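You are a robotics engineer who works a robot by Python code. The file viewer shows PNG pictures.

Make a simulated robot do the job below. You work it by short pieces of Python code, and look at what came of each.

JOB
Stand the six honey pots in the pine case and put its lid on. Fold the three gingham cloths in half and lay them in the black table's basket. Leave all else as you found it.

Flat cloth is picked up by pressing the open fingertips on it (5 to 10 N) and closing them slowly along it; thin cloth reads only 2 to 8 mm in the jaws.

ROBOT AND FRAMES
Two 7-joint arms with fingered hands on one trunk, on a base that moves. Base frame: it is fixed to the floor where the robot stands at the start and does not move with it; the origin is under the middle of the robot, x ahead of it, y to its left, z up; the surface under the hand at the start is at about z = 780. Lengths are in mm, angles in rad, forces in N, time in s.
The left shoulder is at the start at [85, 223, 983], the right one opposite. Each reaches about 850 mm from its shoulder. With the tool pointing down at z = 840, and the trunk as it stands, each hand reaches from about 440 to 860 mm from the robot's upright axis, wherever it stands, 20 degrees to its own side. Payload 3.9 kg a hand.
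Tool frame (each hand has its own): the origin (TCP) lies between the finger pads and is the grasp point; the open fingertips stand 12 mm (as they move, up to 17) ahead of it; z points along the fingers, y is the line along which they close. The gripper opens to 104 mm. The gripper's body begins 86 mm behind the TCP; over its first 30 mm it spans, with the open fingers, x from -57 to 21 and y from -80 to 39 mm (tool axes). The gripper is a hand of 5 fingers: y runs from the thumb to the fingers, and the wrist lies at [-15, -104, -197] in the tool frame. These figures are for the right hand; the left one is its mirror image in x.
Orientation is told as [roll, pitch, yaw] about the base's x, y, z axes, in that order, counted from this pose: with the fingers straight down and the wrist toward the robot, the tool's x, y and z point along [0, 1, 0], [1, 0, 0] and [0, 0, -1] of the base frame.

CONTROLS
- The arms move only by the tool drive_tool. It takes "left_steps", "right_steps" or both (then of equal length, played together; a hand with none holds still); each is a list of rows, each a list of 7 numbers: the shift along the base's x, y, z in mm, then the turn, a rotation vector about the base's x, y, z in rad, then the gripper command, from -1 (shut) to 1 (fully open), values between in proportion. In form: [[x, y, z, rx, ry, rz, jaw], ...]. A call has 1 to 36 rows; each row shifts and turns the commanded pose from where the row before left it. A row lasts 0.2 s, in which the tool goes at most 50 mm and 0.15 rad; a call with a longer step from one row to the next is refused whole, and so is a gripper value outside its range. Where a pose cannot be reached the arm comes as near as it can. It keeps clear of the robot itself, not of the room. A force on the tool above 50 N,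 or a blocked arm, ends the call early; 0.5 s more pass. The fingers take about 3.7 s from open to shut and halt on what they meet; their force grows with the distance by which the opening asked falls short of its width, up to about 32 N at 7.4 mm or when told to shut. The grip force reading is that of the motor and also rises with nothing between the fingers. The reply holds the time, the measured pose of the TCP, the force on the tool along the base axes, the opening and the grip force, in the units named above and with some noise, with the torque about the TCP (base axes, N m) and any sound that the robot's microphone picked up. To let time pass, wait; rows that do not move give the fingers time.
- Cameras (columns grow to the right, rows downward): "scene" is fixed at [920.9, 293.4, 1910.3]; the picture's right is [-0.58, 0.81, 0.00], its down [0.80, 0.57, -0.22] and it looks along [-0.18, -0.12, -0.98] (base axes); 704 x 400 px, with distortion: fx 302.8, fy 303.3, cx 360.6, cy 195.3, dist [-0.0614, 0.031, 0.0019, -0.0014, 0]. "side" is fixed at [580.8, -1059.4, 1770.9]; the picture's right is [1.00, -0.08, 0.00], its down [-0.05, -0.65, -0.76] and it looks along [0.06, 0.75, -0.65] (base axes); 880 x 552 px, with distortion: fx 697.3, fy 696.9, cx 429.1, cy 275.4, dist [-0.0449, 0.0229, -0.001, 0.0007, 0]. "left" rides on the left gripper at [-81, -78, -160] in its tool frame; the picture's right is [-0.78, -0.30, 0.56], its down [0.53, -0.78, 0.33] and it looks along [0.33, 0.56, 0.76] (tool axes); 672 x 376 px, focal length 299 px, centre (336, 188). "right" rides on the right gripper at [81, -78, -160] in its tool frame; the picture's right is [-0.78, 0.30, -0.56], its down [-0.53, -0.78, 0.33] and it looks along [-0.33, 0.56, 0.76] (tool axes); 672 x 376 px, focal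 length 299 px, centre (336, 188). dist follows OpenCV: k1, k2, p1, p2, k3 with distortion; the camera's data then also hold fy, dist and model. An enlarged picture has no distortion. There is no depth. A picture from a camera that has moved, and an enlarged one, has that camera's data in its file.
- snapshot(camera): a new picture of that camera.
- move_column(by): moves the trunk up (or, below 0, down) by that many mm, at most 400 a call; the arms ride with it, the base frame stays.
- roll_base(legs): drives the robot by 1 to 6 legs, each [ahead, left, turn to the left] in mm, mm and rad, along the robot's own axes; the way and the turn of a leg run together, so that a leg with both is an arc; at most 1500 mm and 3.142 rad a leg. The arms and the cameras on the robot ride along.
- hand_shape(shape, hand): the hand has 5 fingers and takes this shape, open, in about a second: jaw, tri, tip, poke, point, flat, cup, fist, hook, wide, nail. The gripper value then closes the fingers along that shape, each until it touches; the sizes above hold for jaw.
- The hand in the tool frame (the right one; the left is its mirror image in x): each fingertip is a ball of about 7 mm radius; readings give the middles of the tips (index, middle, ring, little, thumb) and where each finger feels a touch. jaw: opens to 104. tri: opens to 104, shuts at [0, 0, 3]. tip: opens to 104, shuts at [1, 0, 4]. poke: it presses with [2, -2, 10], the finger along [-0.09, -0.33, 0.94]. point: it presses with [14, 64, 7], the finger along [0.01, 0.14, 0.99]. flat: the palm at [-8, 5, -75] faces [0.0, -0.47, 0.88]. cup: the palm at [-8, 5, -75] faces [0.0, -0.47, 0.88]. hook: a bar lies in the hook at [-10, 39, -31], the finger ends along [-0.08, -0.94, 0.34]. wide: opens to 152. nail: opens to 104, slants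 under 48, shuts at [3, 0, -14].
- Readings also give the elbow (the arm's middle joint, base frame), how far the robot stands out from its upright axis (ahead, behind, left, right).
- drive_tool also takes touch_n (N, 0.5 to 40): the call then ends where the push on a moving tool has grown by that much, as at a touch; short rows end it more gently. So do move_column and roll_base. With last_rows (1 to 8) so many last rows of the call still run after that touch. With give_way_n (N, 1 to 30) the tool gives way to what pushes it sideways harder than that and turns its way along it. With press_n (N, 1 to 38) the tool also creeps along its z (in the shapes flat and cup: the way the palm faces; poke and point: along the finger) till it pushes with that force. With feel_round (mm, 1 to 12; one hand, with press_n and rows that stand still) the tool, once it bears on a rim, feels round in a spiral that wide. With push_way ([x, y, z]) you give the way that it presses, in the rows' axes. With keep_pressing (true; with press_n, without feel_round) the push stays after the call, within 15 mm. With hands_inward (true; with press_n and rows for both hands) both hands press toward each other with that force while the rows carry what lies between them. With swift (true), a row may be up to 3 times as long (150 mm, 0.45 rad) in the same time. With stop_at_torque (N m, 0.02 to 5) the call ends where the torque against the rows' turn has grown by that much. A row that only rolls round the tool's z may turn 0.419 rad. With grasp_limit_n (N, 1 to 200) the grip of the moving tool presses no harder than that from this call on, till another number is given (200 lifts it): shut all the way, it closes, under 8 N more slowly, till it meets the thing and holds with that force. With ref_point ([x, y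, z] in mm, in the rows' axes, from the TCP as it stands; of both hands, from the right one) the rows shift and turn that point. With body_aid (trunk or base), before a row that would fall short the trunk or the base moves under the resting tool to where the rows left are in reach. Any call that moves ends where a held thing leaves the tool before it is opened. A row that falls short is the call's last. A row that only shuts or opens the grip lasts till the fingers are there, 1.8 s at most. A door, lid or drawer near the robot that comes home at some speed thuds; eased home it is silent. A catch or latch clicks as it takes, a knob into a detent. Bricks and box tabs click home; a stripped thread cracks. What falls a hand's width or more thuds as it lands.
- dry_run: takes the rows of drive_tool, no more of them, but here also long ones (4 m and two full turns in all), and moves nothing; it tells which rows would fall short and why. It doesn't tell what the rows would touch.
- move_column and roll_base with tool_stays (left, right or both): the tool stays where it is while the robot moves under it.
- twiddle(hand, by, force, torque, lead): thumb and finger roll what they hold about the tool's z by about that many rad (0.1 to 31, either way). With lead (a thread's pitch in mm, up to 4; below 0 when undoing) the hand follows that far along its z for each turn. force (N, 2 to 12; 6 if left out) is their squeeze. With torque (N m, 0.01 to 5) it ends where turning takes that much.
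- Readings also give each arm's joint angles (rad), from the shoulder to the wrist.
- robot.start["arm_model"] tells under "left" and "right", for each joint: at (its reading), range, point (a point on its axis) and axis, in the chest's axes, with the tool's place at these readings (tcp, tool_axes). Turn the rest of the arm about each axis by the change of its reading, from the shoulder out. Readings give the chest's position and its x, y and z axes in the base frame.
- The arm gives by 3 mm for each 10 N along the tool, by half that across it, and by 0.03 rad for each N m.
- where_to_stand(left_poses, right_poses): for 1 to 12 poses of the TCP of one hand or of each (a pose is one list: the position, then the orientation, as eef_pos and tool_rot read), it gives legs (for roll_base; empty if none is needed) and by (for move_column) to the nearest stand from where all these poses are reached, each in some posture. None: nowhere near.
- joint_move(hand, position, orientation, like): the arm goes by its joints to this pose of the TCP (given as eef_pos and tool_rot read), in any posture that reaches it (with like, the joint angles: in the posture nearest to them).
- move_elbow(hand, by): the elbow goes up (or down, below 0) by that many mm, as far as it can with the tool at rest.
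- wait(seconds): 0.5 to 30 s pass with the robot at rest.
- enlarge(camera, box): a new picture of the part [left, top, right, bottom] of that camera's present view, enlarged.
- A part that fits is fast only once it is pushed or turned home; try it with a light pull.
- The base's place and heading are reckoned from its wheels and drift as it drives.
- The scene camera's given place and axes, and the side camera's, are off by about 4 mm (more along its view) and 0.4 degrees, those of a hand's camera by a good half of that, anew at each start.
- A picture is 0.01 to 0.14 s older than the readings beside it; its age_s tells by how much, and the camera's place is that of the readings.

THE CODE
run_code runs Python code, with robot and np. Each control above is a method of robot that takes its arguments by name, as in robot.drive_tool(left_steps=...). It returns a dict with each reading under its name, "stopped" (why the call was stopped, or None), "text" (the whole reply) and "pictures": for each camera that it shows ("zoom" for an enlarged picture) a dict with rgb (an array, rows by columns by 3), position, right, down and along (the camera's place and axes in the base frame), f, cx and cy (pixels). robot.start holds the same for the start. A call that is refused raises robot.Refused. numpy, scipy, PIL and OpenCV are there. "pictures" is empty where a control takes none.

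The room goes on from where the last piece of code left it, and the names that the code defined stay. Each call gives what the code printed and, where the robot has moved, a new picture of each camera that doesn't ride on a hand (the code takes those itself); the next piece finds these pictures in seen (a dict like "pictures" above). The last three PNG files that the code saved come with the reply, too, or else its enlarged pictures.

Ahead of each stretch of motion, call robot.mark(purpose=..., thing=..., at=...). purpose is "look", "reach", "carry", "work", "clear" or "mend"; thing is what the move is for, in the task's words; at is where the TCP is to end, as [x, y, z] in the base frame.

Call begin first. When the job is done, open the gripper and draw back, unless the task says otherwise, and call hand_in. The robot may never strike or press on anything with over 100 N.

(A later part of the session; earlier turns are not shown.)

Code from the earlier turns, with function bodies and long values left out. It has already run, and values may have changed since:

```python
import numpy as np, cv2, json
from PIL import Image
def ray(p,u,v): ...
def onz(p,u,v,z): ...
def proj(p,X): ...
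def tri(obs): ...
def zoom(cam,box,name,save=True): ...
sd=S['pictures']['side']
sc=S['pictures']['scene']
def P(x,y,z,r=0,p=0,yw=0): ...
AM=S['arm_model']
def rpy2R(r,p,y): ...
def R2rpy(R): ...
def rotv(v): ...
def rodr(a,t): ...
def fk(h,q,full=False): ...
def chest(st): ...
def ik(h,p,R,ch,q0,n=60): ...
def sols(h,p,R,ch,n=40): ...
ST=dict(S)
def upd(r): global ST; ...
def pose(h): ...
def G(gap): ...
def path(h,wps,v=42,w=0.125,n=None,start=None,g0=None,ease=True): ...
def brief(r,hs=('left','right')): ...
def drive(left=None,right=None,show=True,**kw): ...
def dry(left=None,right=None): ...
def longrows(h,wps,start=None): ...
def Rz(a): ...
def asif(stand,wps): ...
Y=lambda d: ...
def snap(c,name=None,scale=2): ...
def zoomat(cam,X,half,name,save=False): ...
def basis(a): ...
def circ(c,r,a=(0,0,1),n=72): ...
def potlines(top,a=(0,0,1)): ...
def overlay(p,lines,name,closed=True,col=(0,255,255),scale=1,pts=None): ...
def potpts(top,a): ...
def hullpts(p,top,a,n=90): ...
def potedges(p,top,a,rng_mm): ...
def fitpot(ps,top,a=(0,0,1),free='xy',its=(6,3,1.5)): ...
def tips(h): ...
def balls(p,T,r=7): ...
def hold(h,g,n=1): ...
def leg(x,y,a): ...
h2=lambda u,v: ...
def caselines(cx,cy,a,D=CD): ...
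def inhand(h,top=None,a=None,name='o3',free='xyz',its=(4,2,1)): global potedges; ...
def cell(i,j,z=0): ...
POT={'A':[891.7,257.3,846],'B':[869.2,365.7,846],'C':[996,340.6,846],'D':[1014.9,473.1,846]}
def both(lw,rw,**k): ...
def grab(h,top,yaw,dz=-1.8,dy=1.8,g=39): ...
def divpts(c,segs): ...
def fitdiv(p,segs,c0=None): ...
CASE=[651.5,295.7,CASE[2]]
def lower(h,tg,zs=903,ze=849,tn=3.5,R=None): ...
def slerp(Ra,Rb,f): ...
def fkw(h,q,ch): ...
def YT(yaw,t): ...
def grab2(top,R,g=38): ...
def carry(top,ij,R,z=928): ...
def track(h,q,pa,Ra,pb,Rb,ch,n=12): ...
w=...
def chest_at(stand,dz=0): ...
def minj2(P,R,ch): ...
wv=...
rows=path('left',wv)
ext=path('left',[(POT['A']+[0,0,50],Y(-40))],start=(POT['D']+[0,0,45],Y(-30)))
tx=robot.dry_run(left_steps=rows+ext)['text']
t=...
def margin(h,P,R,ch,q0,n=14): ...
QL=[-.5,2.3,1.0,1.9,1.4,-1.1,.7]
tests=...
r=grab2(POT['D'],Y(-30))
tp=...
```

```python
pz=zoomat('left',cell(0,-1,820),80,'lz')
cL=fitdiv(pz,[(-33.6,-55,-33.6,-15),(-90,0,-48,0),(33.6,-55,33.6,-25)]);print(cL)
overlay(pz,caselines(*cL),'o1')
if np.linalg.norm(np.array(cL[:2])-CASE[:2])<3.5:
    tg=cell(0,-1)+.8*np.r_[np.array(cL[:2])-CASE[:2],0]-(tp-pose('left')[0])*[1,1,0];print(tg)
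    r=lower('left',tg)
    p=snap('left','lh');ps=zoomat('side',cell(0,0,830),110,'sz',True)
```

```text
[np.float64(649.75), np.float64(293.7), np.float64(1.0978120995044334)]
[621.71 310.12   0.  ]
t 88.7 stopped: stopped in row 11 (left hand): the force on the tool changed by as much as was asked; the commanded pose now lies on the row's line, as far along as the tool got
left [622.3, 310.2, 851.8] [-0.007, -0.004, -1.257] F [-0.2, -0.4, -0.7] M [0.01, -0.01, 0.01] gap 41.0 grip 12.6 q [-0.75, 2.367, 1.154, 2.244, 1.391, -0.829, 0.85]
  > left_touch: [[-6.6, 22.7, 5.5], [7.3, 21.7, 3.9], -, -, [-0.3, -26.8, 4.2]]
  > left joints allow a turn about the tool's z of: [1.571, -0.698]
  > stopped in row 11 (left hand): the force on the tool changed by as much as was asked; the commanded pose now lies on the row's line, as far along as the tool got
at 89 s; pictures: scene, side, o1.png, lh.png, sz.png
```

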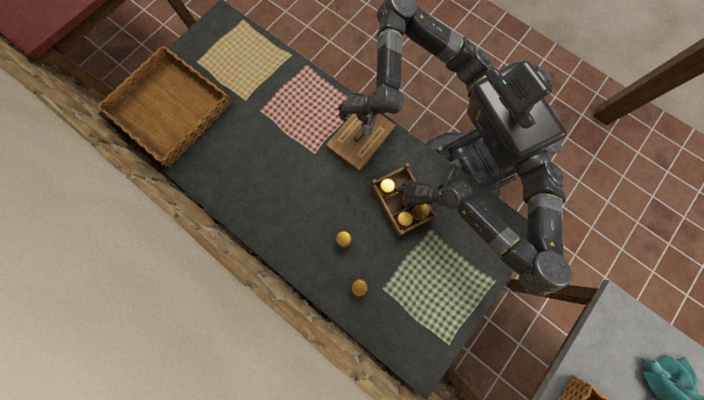

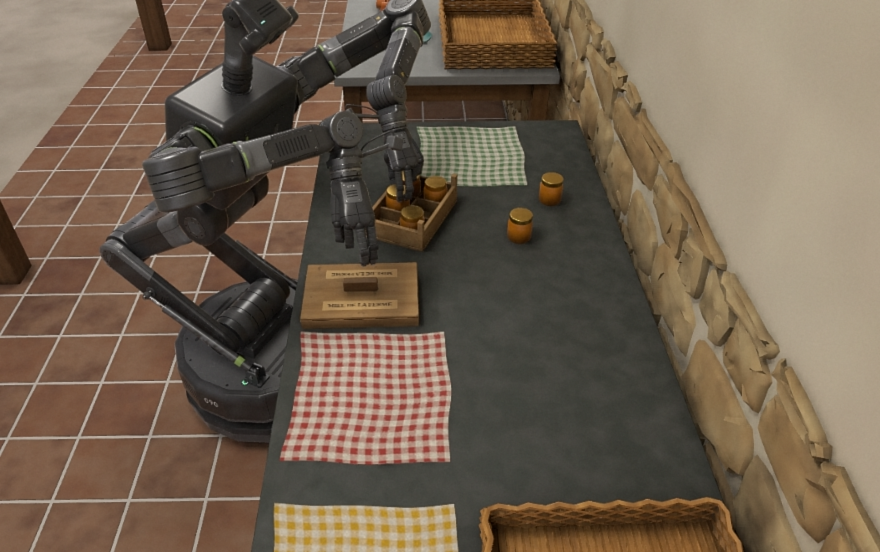

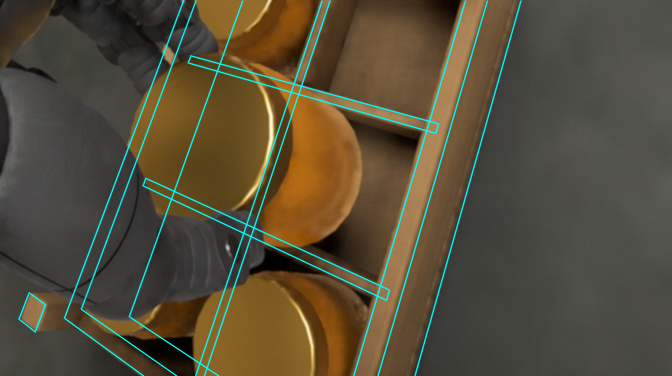

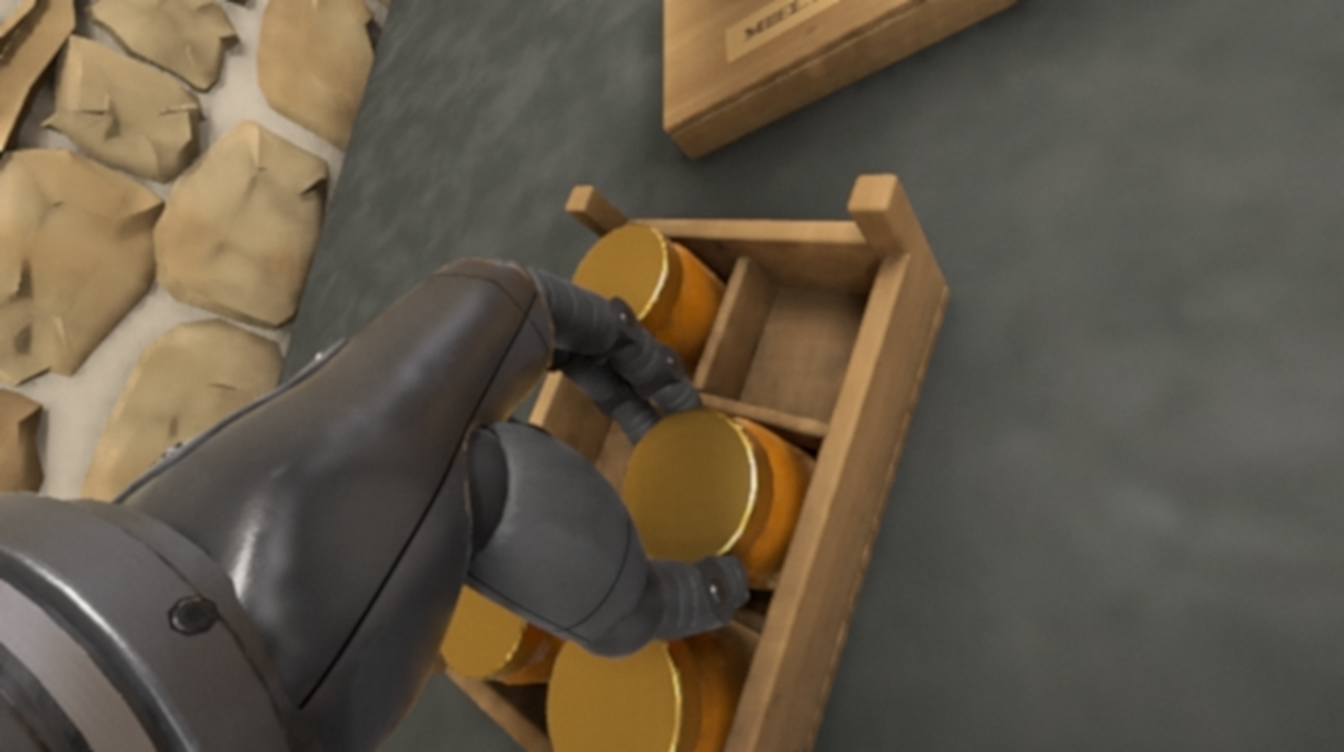

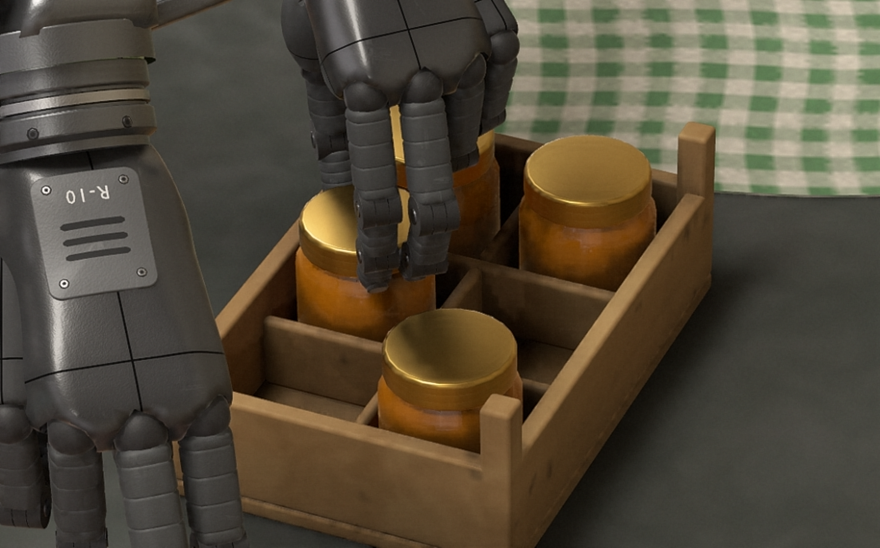

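```python
p0,R1=pose('left')
robot.mark(purpose='clear',thing='honey pot in the pine case',at=list(p0+[0,0,50]))
drive(left=hold('left',G(54)),show=False)
robot.mark(purpose='reach',thing='fifth honey pot',at=list(POT['C']))
b=np.array([*ST['robot x, y, heading'][:2],0]);pre=Rz(.25)@(POT['C']+[-25,0,55]-b)+b
rows=path('left',[(p0+[0,0,45],R1,G(54)),(p0+[130,75,62],Y(-52),G(68)),(pre,Y(-42+14.3),G(70))]);dry(rows)
r=drive(left=rows)
r=upd(robot.roll_base(legs=[[0,0,-0.25]]));brief(r);print(r['robot x, y, heading'])
pz=zoomat('left',POT['C']-[0,0,25],70,'lz');t,a,E=fitpot([pz],POT['C'],free='xy',its=(12,6,3,1.5));overlay(pz,potlines(t),'o1')
p=snap('left','lh');p=snap('right','rh')
```

```text
every row is in reach
t 93.5 stopped: None
left [981.5, 542.2, 898.8] [0.004, 0.005, -0.489] F [-0.3, -0.2, 0.2] M [0.04, -0.02, 0.03] gap 71.5 grip 0.0 q [-0.754, 2.094, 1.058, 1.293, 1.677, -0.997, 0.251]
  > left joints allow a turn about the tool's z of: [1.047, -1.745]
t 95.1 stopped: None
left [974.2, 347.7, 900.2] [0.005, 0.003, -0.738] F [-0.1, -0.1, -0.1] M [0.01, 0.0, 0.01] gap 71.5 grip 0.1 q [-0.759, 2.098, 1.058, 1.288, 1.679, -0.993, 0.248]
right [418.0, -70.7, 931.2] [0.0, -0.002, -1.641] F [-0.1, 0.1, 0.4] M [0.02, -0.02, 0.01] gap 56.5 grip 0.1 q [2.443, 0.719, -1.906, 1.895, -1.721, 1.758, -1.218]
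[196.2, 468.4, -0.763]
top [999.48 345.69 845.  ] axis [0. 0. 1.] n [90] med res 0.12 mean -0.11
at 95 s; pictures: scene, side, o1.png, lh.png, rh.png
```

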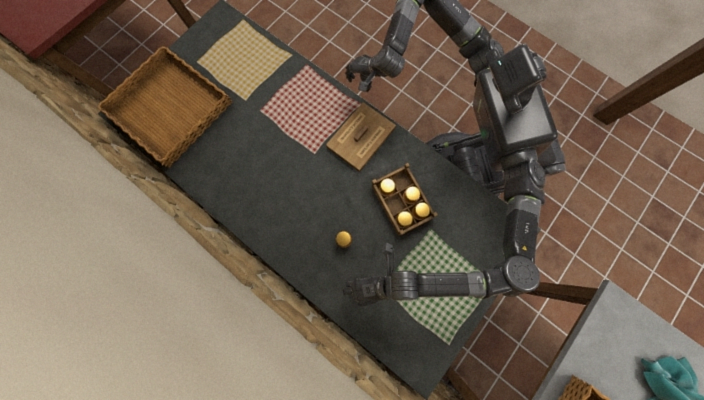

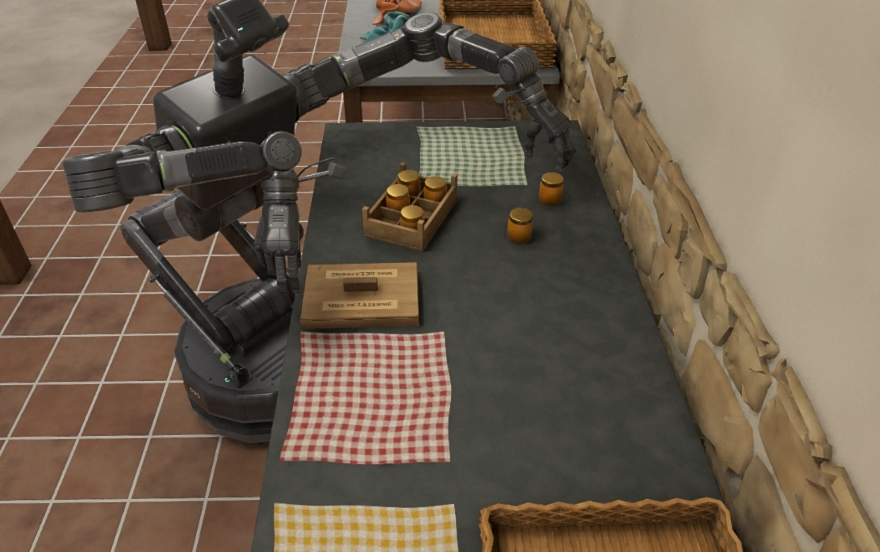

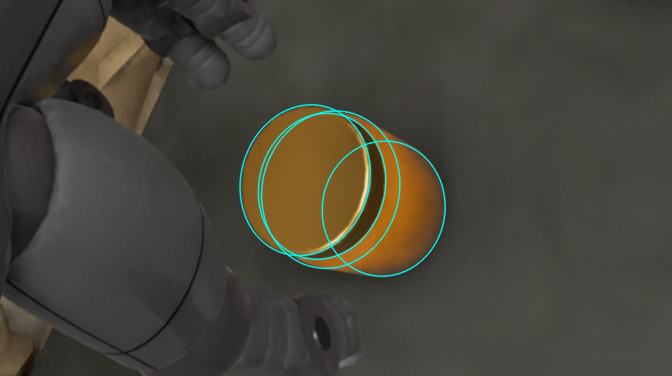

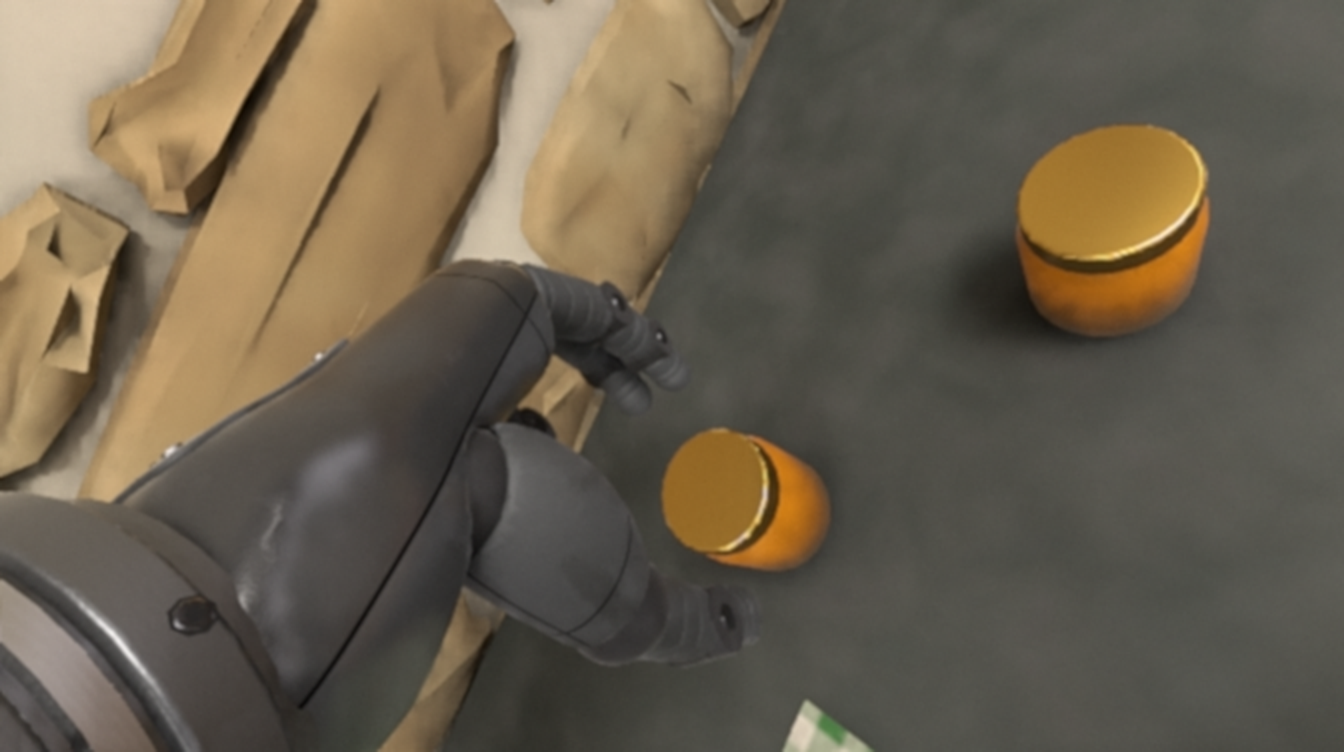

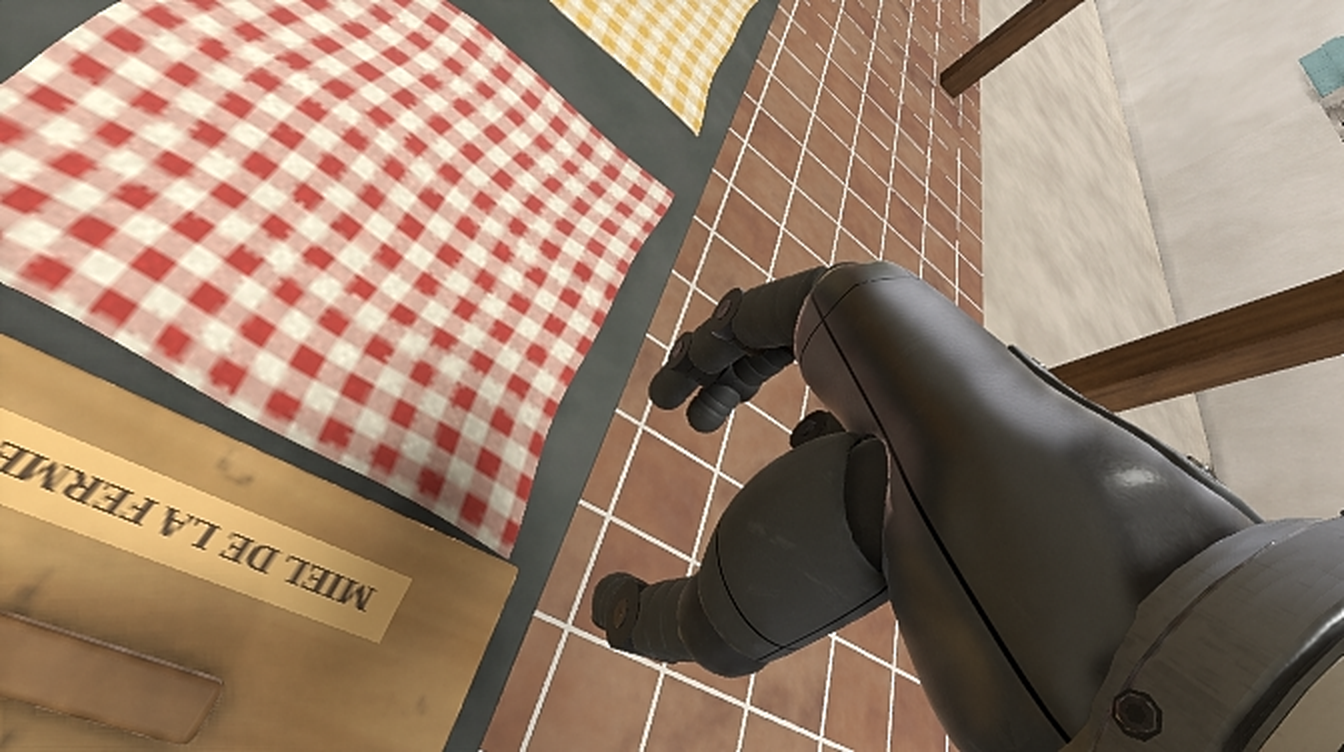

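```python
POT['C']=np.array(t);print(POT['C'],pose('left')[0])
pz=zoomat('left',POT['A']-[0,0,25],70,'lzA');tA,a,E=fitpot([pz],POT['A'],free='xy',its=(8,4,2));POT['A']=tA
CASE=[650.8,295.0,CASE[2]]
robot.mark(purpose='reach',thing='fifth honey pot',at=list(POT['C']))
r=grab2(POT['C'],Y(-42))
if r and r['left_grip_force']>8 and r['left_finger_gap']>38: tg,tp=carry(POT['C'],(0,1),Y(-72))
```

```text
[999.48 345.69 845.  ] [974.2 347.7 900.2]
top [896.83 202.15 845.  ] axis [0. 0. 1.] n [89] med res 0.12 mean -0.03
t 98.7 stopped: None
left [1001.4, 344.5, 843.3] [0.005, 0.002, -0.737] F [0.4, 0.7, 2.7] M [0.0, -0.01, 0.01] gap 42.0 grip 16.6 q [-0.899, 2.136, 1.042, 1.176, 1.728, -0.857, 0.173]
  > left_mean force: [0.02, 0.45, 0.71]
  > left_touch: [[-8.3, 22.7, 4.4], [8.3, 22.5, 3.9], -, -, [0.3, -26.7, 3.7]]
  > right_mean force: [-0.14, -0.06, 0.39]
  > left joints allow a turn about the tool's z of: [0.873, -1.571]
every row is in reach
t 102.0 stopped: None
left [681.7, 277.9, 926.4] [-0.005, 0.0, -1.251] F [0.3, 0.1, -2.1] M [0.0, 0.05, -0.02] gap 41.0 grip 12.6 q [-0.539, 2.073, 1.127, 2.119, 1.663, -1.038, 0.576]
  > left_touch: [[-7.2, 23.2, 5.9], [7.0, 22.4, 4.9], -, -, [0.3, -27.1, 4.1]]
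  > left joints allow a turn about the tool's z of: [2.443, -1.745]
top [679.87 277.08 929.33] axis [0. 0. 1.] n [40] med res 0.15 mean 0.0
in tool [-2.01  0.2  -2.92] [-0.  0. -1.] bottom off [ -1.83  -0.82 -61.07]
at 102 s; pictures: scene, side, o3.png, lh.png
```

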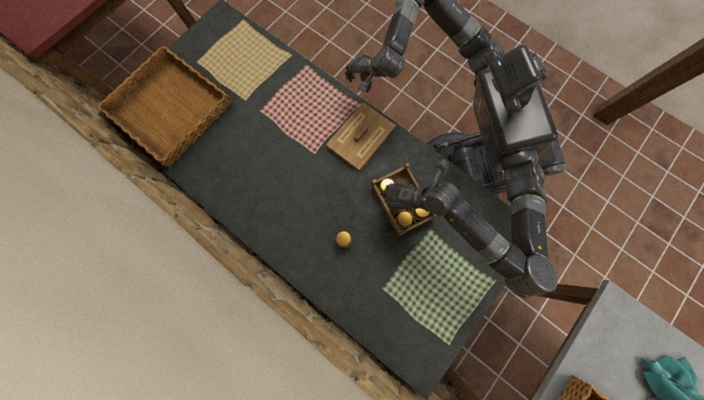

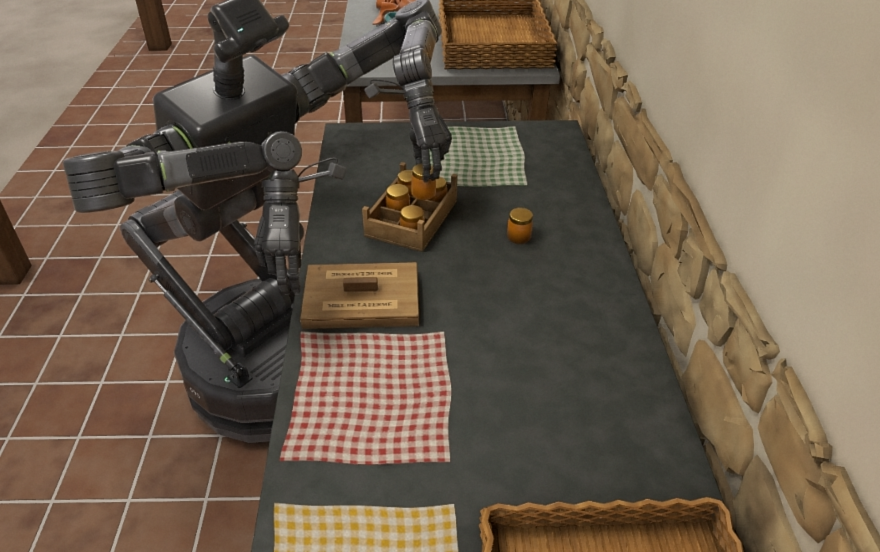

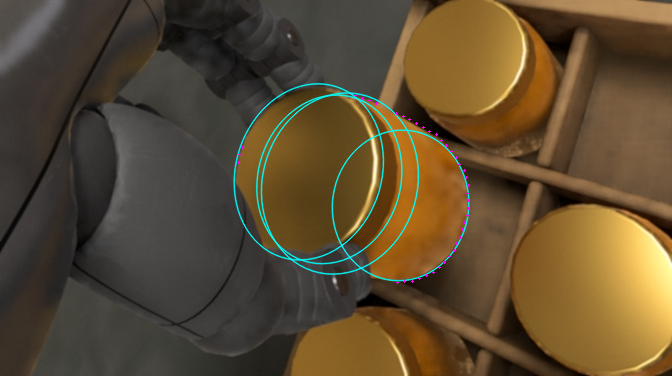

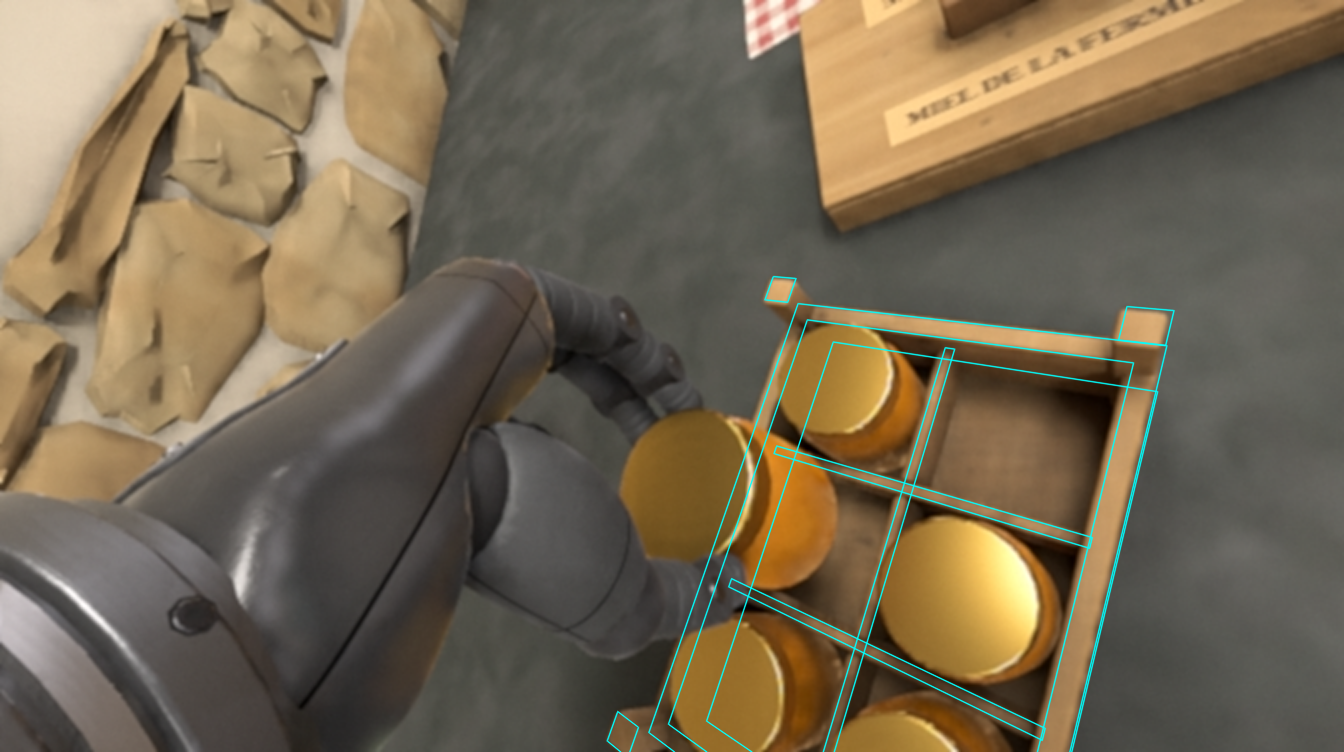

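```python
pz=zoomat('left',cell(0,0,820),80,'lz')
cL=fitdiv(pz,[(-33.6,-55,-33.6,25),(-90,0,-40,0),(-25,0,25,0),(33.6,-20,33.6,40)]);print(cL)
overlay(pz,caselines(*cL),'o1')
if np.linalg.norm(np.array(cL[:2])-CASE[:2])<3.5:
    tg=cell(0,1)+np.r_[np.array(cL[:2])-CASE[:2],0]-(tp-pose('left')[0])*[1,1,0];print(tg)
    r=lower('left',tg,ze=848)
    p=snap('left','lh');ps=zoomat('side',cell(0,0,830),110,'sz',True)
```

```text
[np.float64(652.05), np.float64(294.5), np.float64(1.0978120995044334)]
[683.79 280.02   0.  ]
t 106.5 stopped: stopped in row 12 (left hand): the force on the tool changed by as much as was asked; the commanded pose now lies on the row's line, as far along as the tool got
left [683.2, 279.4, 851.7] [-0.005, 0.0, -1.251] F [0.0, -0.9, 0.0] M [0.09, 0.02, 0.0] gap 41.0 grip 13.5 q [-0.688, 2.04, 1.044, 2.194, 1.428, -0.906, 0.675]
  > left_touch: [[-7.3, 22.8, 5.0], [7.9, 22.1, 4.7], -, -, [-1.1, -26.8, 4.0]]
  > left joints allow a turn about the tool's z of: [2.618, -1.745]
  > stopped in row 12 (left hand): the force on the tool changed by as much as was asked; the commanded pose now lies on the row's line, as far along as the tool got
at 106 s; pictures: scene, side, o1.png, lh.png, sz.png
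```

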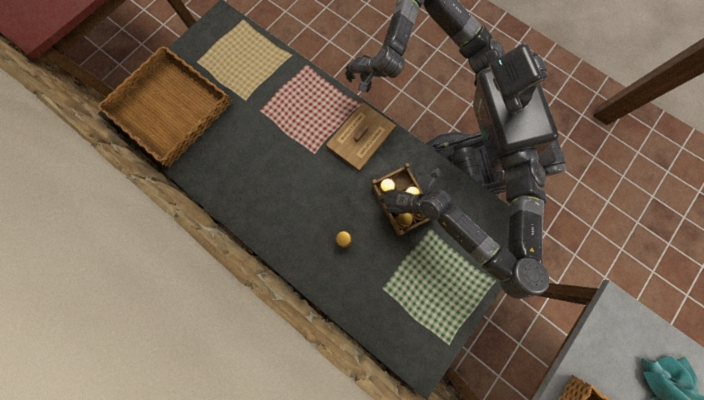

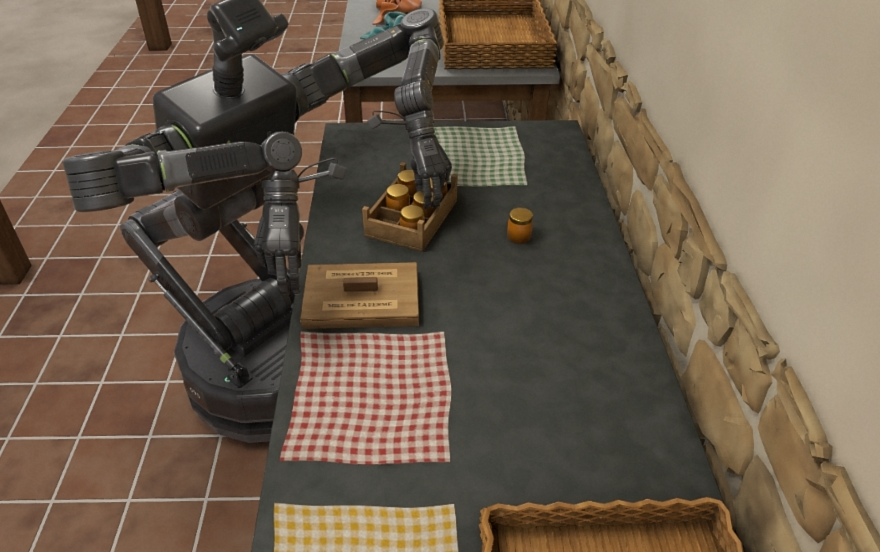

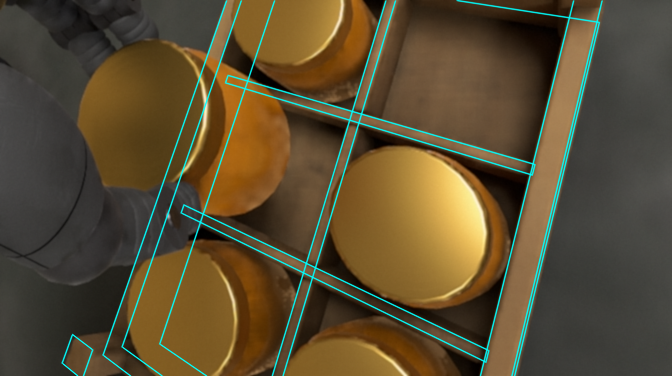

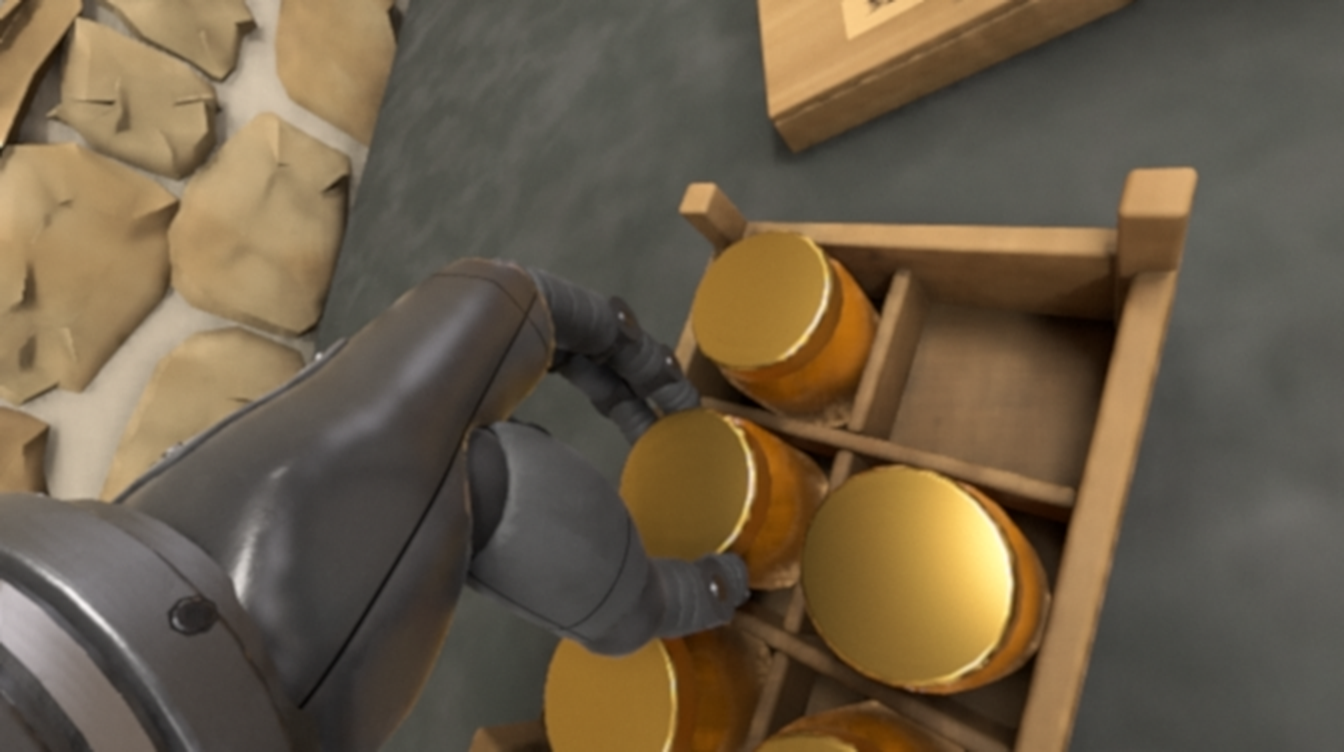

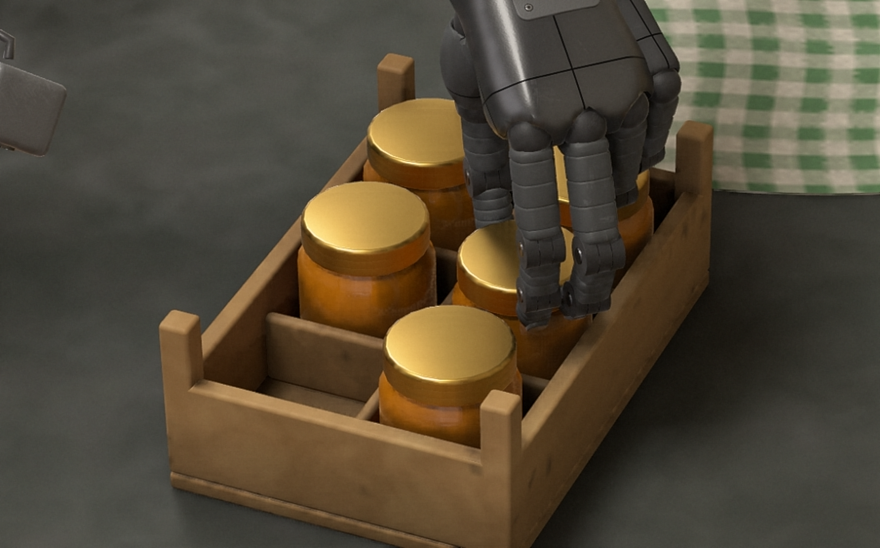

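```python
CASE=[651.6,294.7,CASE[2]]
p0,R1=pose('left')
print(margin('left',POT['A'],Y(-55),chest(ST),QL),margin('left',cell(-1,-1,852),Y(-72),chest(ST),QL))
robot.mark(purpose='clear',thing='honey pot in the pine case',at=list(p0+[0,0,45]))
drive(left=hold('left',G(53)),show=False)
robot.mark(purpose='reach',thing='sixth honey pot',at=list(POT['A']))
rows=path('left',[(p0+[0,0,42],R1,G(53)),(p0+[105,-35,58],Y(-63),G(68)),(POT['A']+[-3,3,42],Y(-55),G(70))]);dry(rows)
r=drive(left=rows)
pz=zoomat('left',POT['A']-[0,0,25],60,'lz');t,a,E=fitpot([pz],POT['A'],free='xy');overlay(pz,potlines(t),'o1');POT['A']=t
```

```text
(0.2, array([-0.95,  2.35,  1.14,  1.31,  1.66, -0.86,  0.34])) (0.17, array([-0.62,  2.28,  1.05,  2.35,  1.32, -0.92,  1.1 ]))
every row is in reach
t 110.8 stopped: None
left [893.6, 205.5, 886.5] [0.0, -0.004, -0.963] F [-0.1, -0.1, 0.1] M [0.03, 0.0, 0.01] gap 71.5 grip 0.0 q [-0.84, 2.358, 1.073, 1.323, 1.731, -0.883, 0.319]
  > left joints allow a turn about the tool's z of: [0.873, -1.047]
top [896.76 203.11 845.  ] axis [0. 0. 1.] n [89] med res 0.1 mean -0.03
at 111 s; pictures: scene, side, o1.png
```

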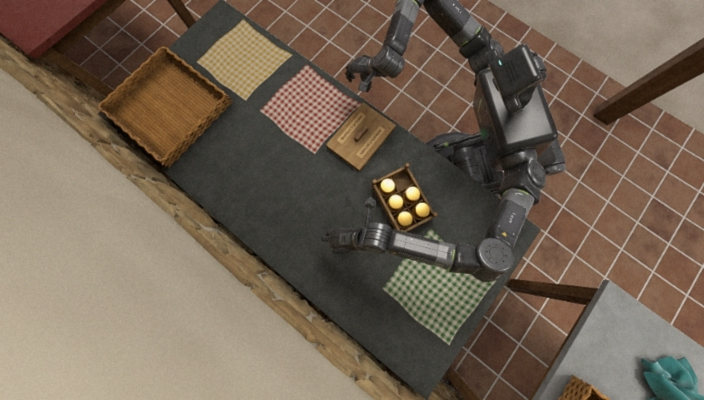

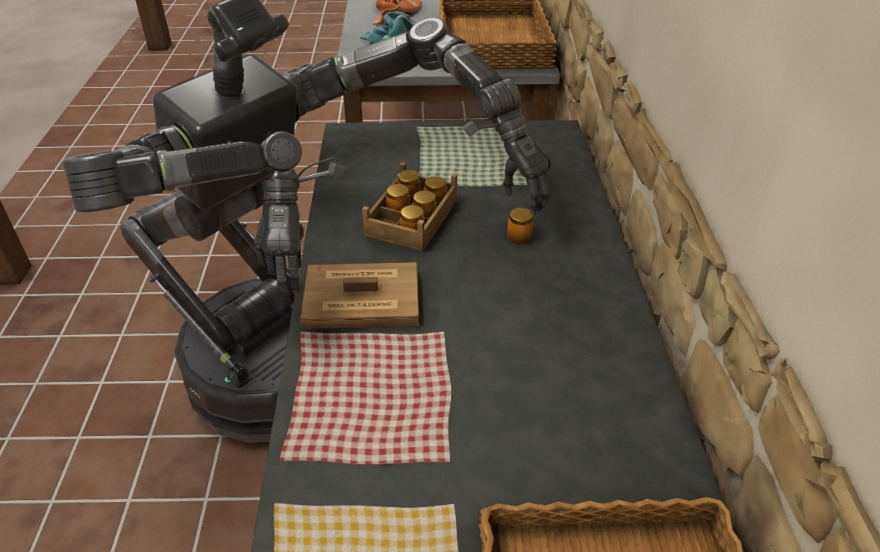

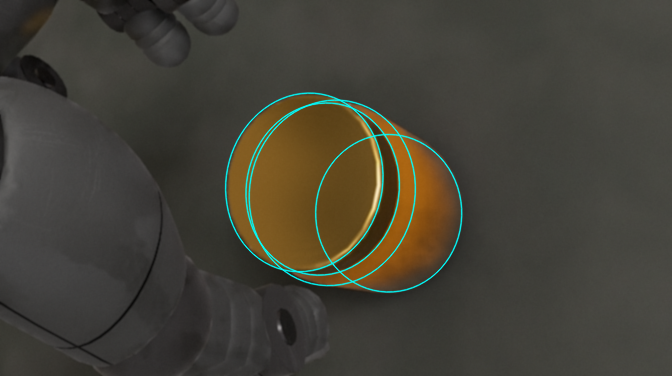

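```python
r=grab2(POT['A'],Y(-55))
if r and r['left_grip_force']>8 and r['left_finger_gap']>38: tg,tp=carry(POT['A'],(-1,-1),Y(-72),z=930)
```

```text
t 113.4 stopped: None
left [897.6, 203.1, 843.0] [0.0, 0.002, -0.956] F [-0.3, 0.3, 0.3] M [0.06, -0.01, 0.03] gap 40.0 grip 14.4 q [-0.897, 2.36, 1.051, 1.33, 1.691, -0.812, 0.354]
  > left_mean force: [-0.48, 0.15, 0.26]
  > left_touch: [[-7.8, 23.4, 5.4], [8.4, 22.1, 4.1], -, -, [0.0, -27.1, 3.3]]
  > right_mean force: [0.03, -0.17, 0.23]
  > left joints allow a turn about the tool's z of: [0.873, -1.047]
every row is in reach
t 116.0 stopped: None
left [591.7, 249.9, 930.6] [0.002, 0.002, -1.262] F [0.1, -0.2, -2.1] M [0.03, 0.03, -0.01] gap 41.2 grip 13.4 q [-0.487, 2.279, 1.159, 2.26, 1.613, -1.014, 0.932]
  > left_touch: [[-7.1, 22.7, 5.3], [6.7, 21.9, 4.6], -, -, [-0.8, -27.2, 4.0]]
  > left joints allow a turn about the tool's z of: [2.094, -0.873]
top [590.71 249.96 933.16] axis [0. 0. 1.] n [34] med res 0.15 mean 0.0
in tool [-0.92 -0.36 -2.56] [ 0. -0. -1.] bottom off [ -0.99   0.06 -61.44]
at 116 s; pictures: scene, side, o3.png, lh.png
```

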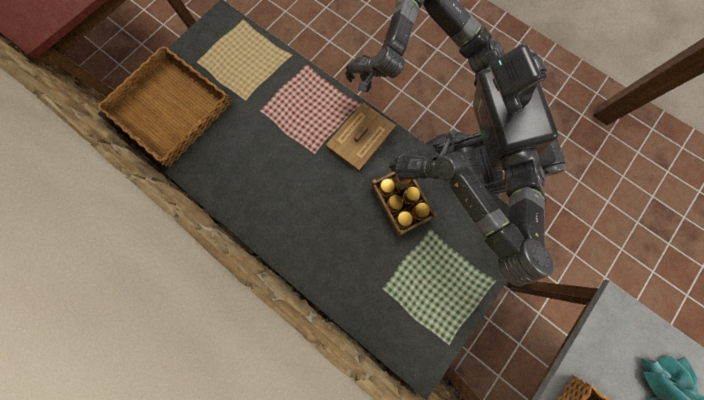

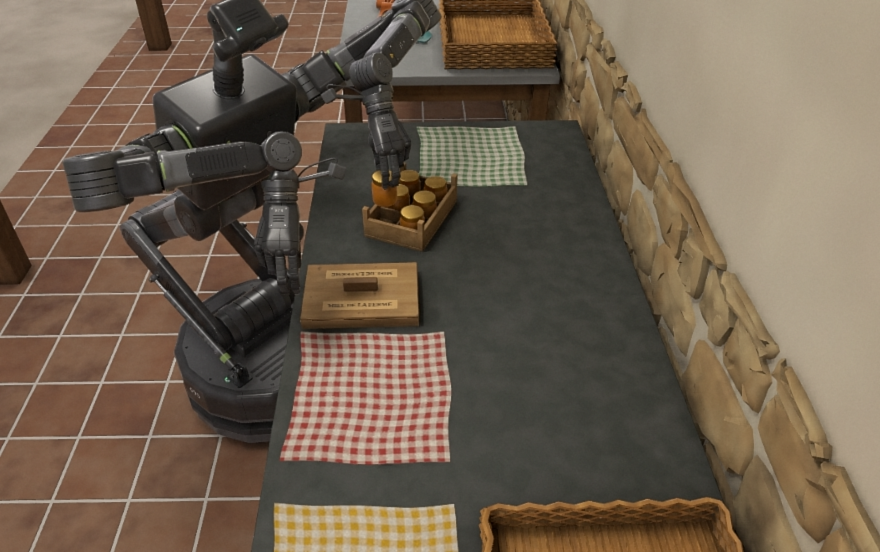

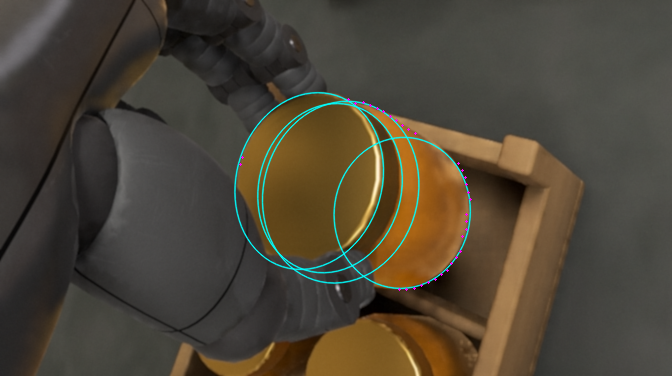

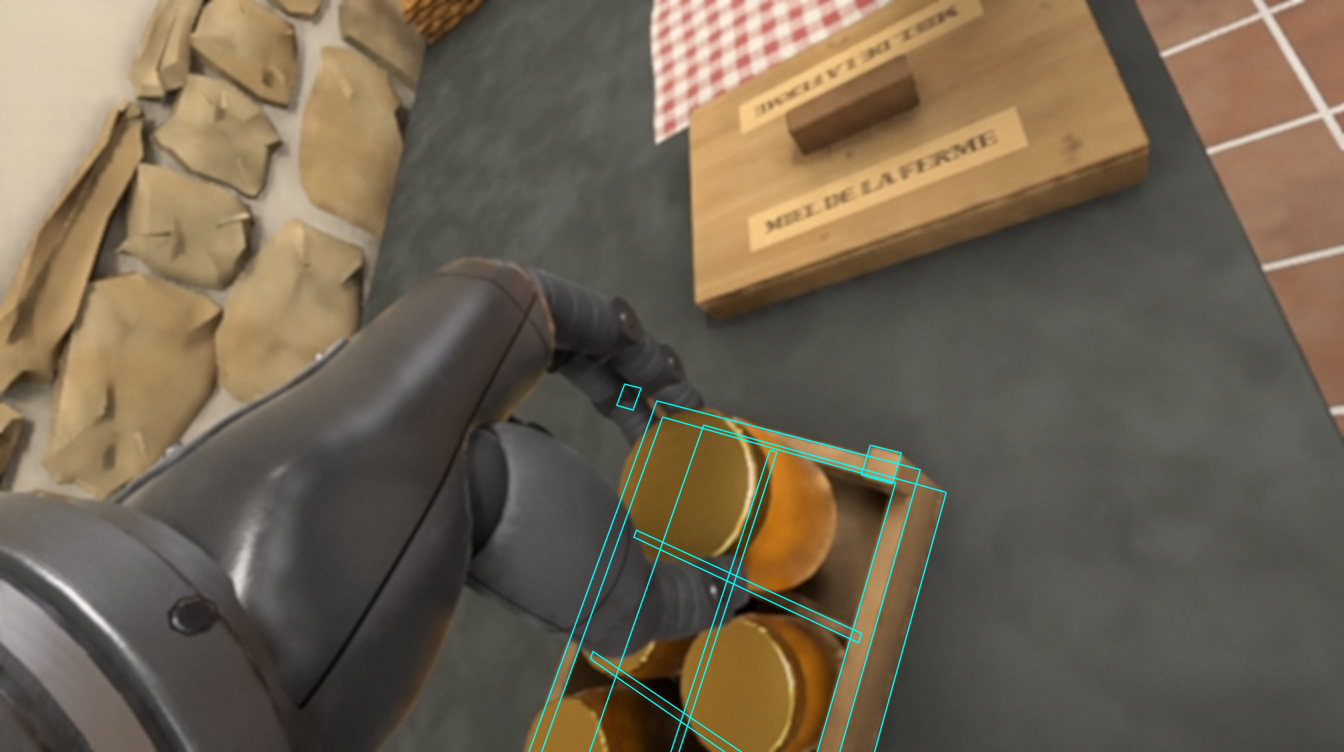

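```python
pLid=zoom('left',[320,0,600,170],'l_lid',False)
tg=cell(-1,-1)+[-.4,-.7,0]-(tp-pose('left')[0])*[1,1,0];print(tg)
r=lower('left',tg,ze=848)
p=snap('left','lh');ps=zoomat('side',cell(0,0,830),110,'sz',True)
Image.fromarray(pLid['rgb']).resize((1344,752),Image.LANCZOS).save('l_lid.png')
```

```text
[591.67 249.43   0.  ]
t 120.2 stopped: stopped in row 11 (left hand): the force on the tool changed by as much as was asked; the commanded pose now lies on the row's line, as far along as the tool got
left [591.3, 249.5, 850.8] [0.0, 0.003, -1.26] F [0.1, 0.3, -0.6] M [0.01, -0.01, 0.02] gap 41.0 grip 14.7 q [-0.649, 2.288, 1.049, 2.351, 1.285, -0.922, 1.122]
  > left_touch: [[-7.7, 22.4, 5.3], [7.3, 21.4, 4.1], -, -, [-0.3, -27.0, 4.0]]
  > left joints allow a turn about the tool's z of: [2.269, -0.873]
  > stopped in row 11 (left hand): the force on the tool changed by as much as was asked; the commanded pose now lies on the row's line, as far along as the tool got
at 120 s; pictures: scene, side, lh.png, sz.png, l_lid.png
```

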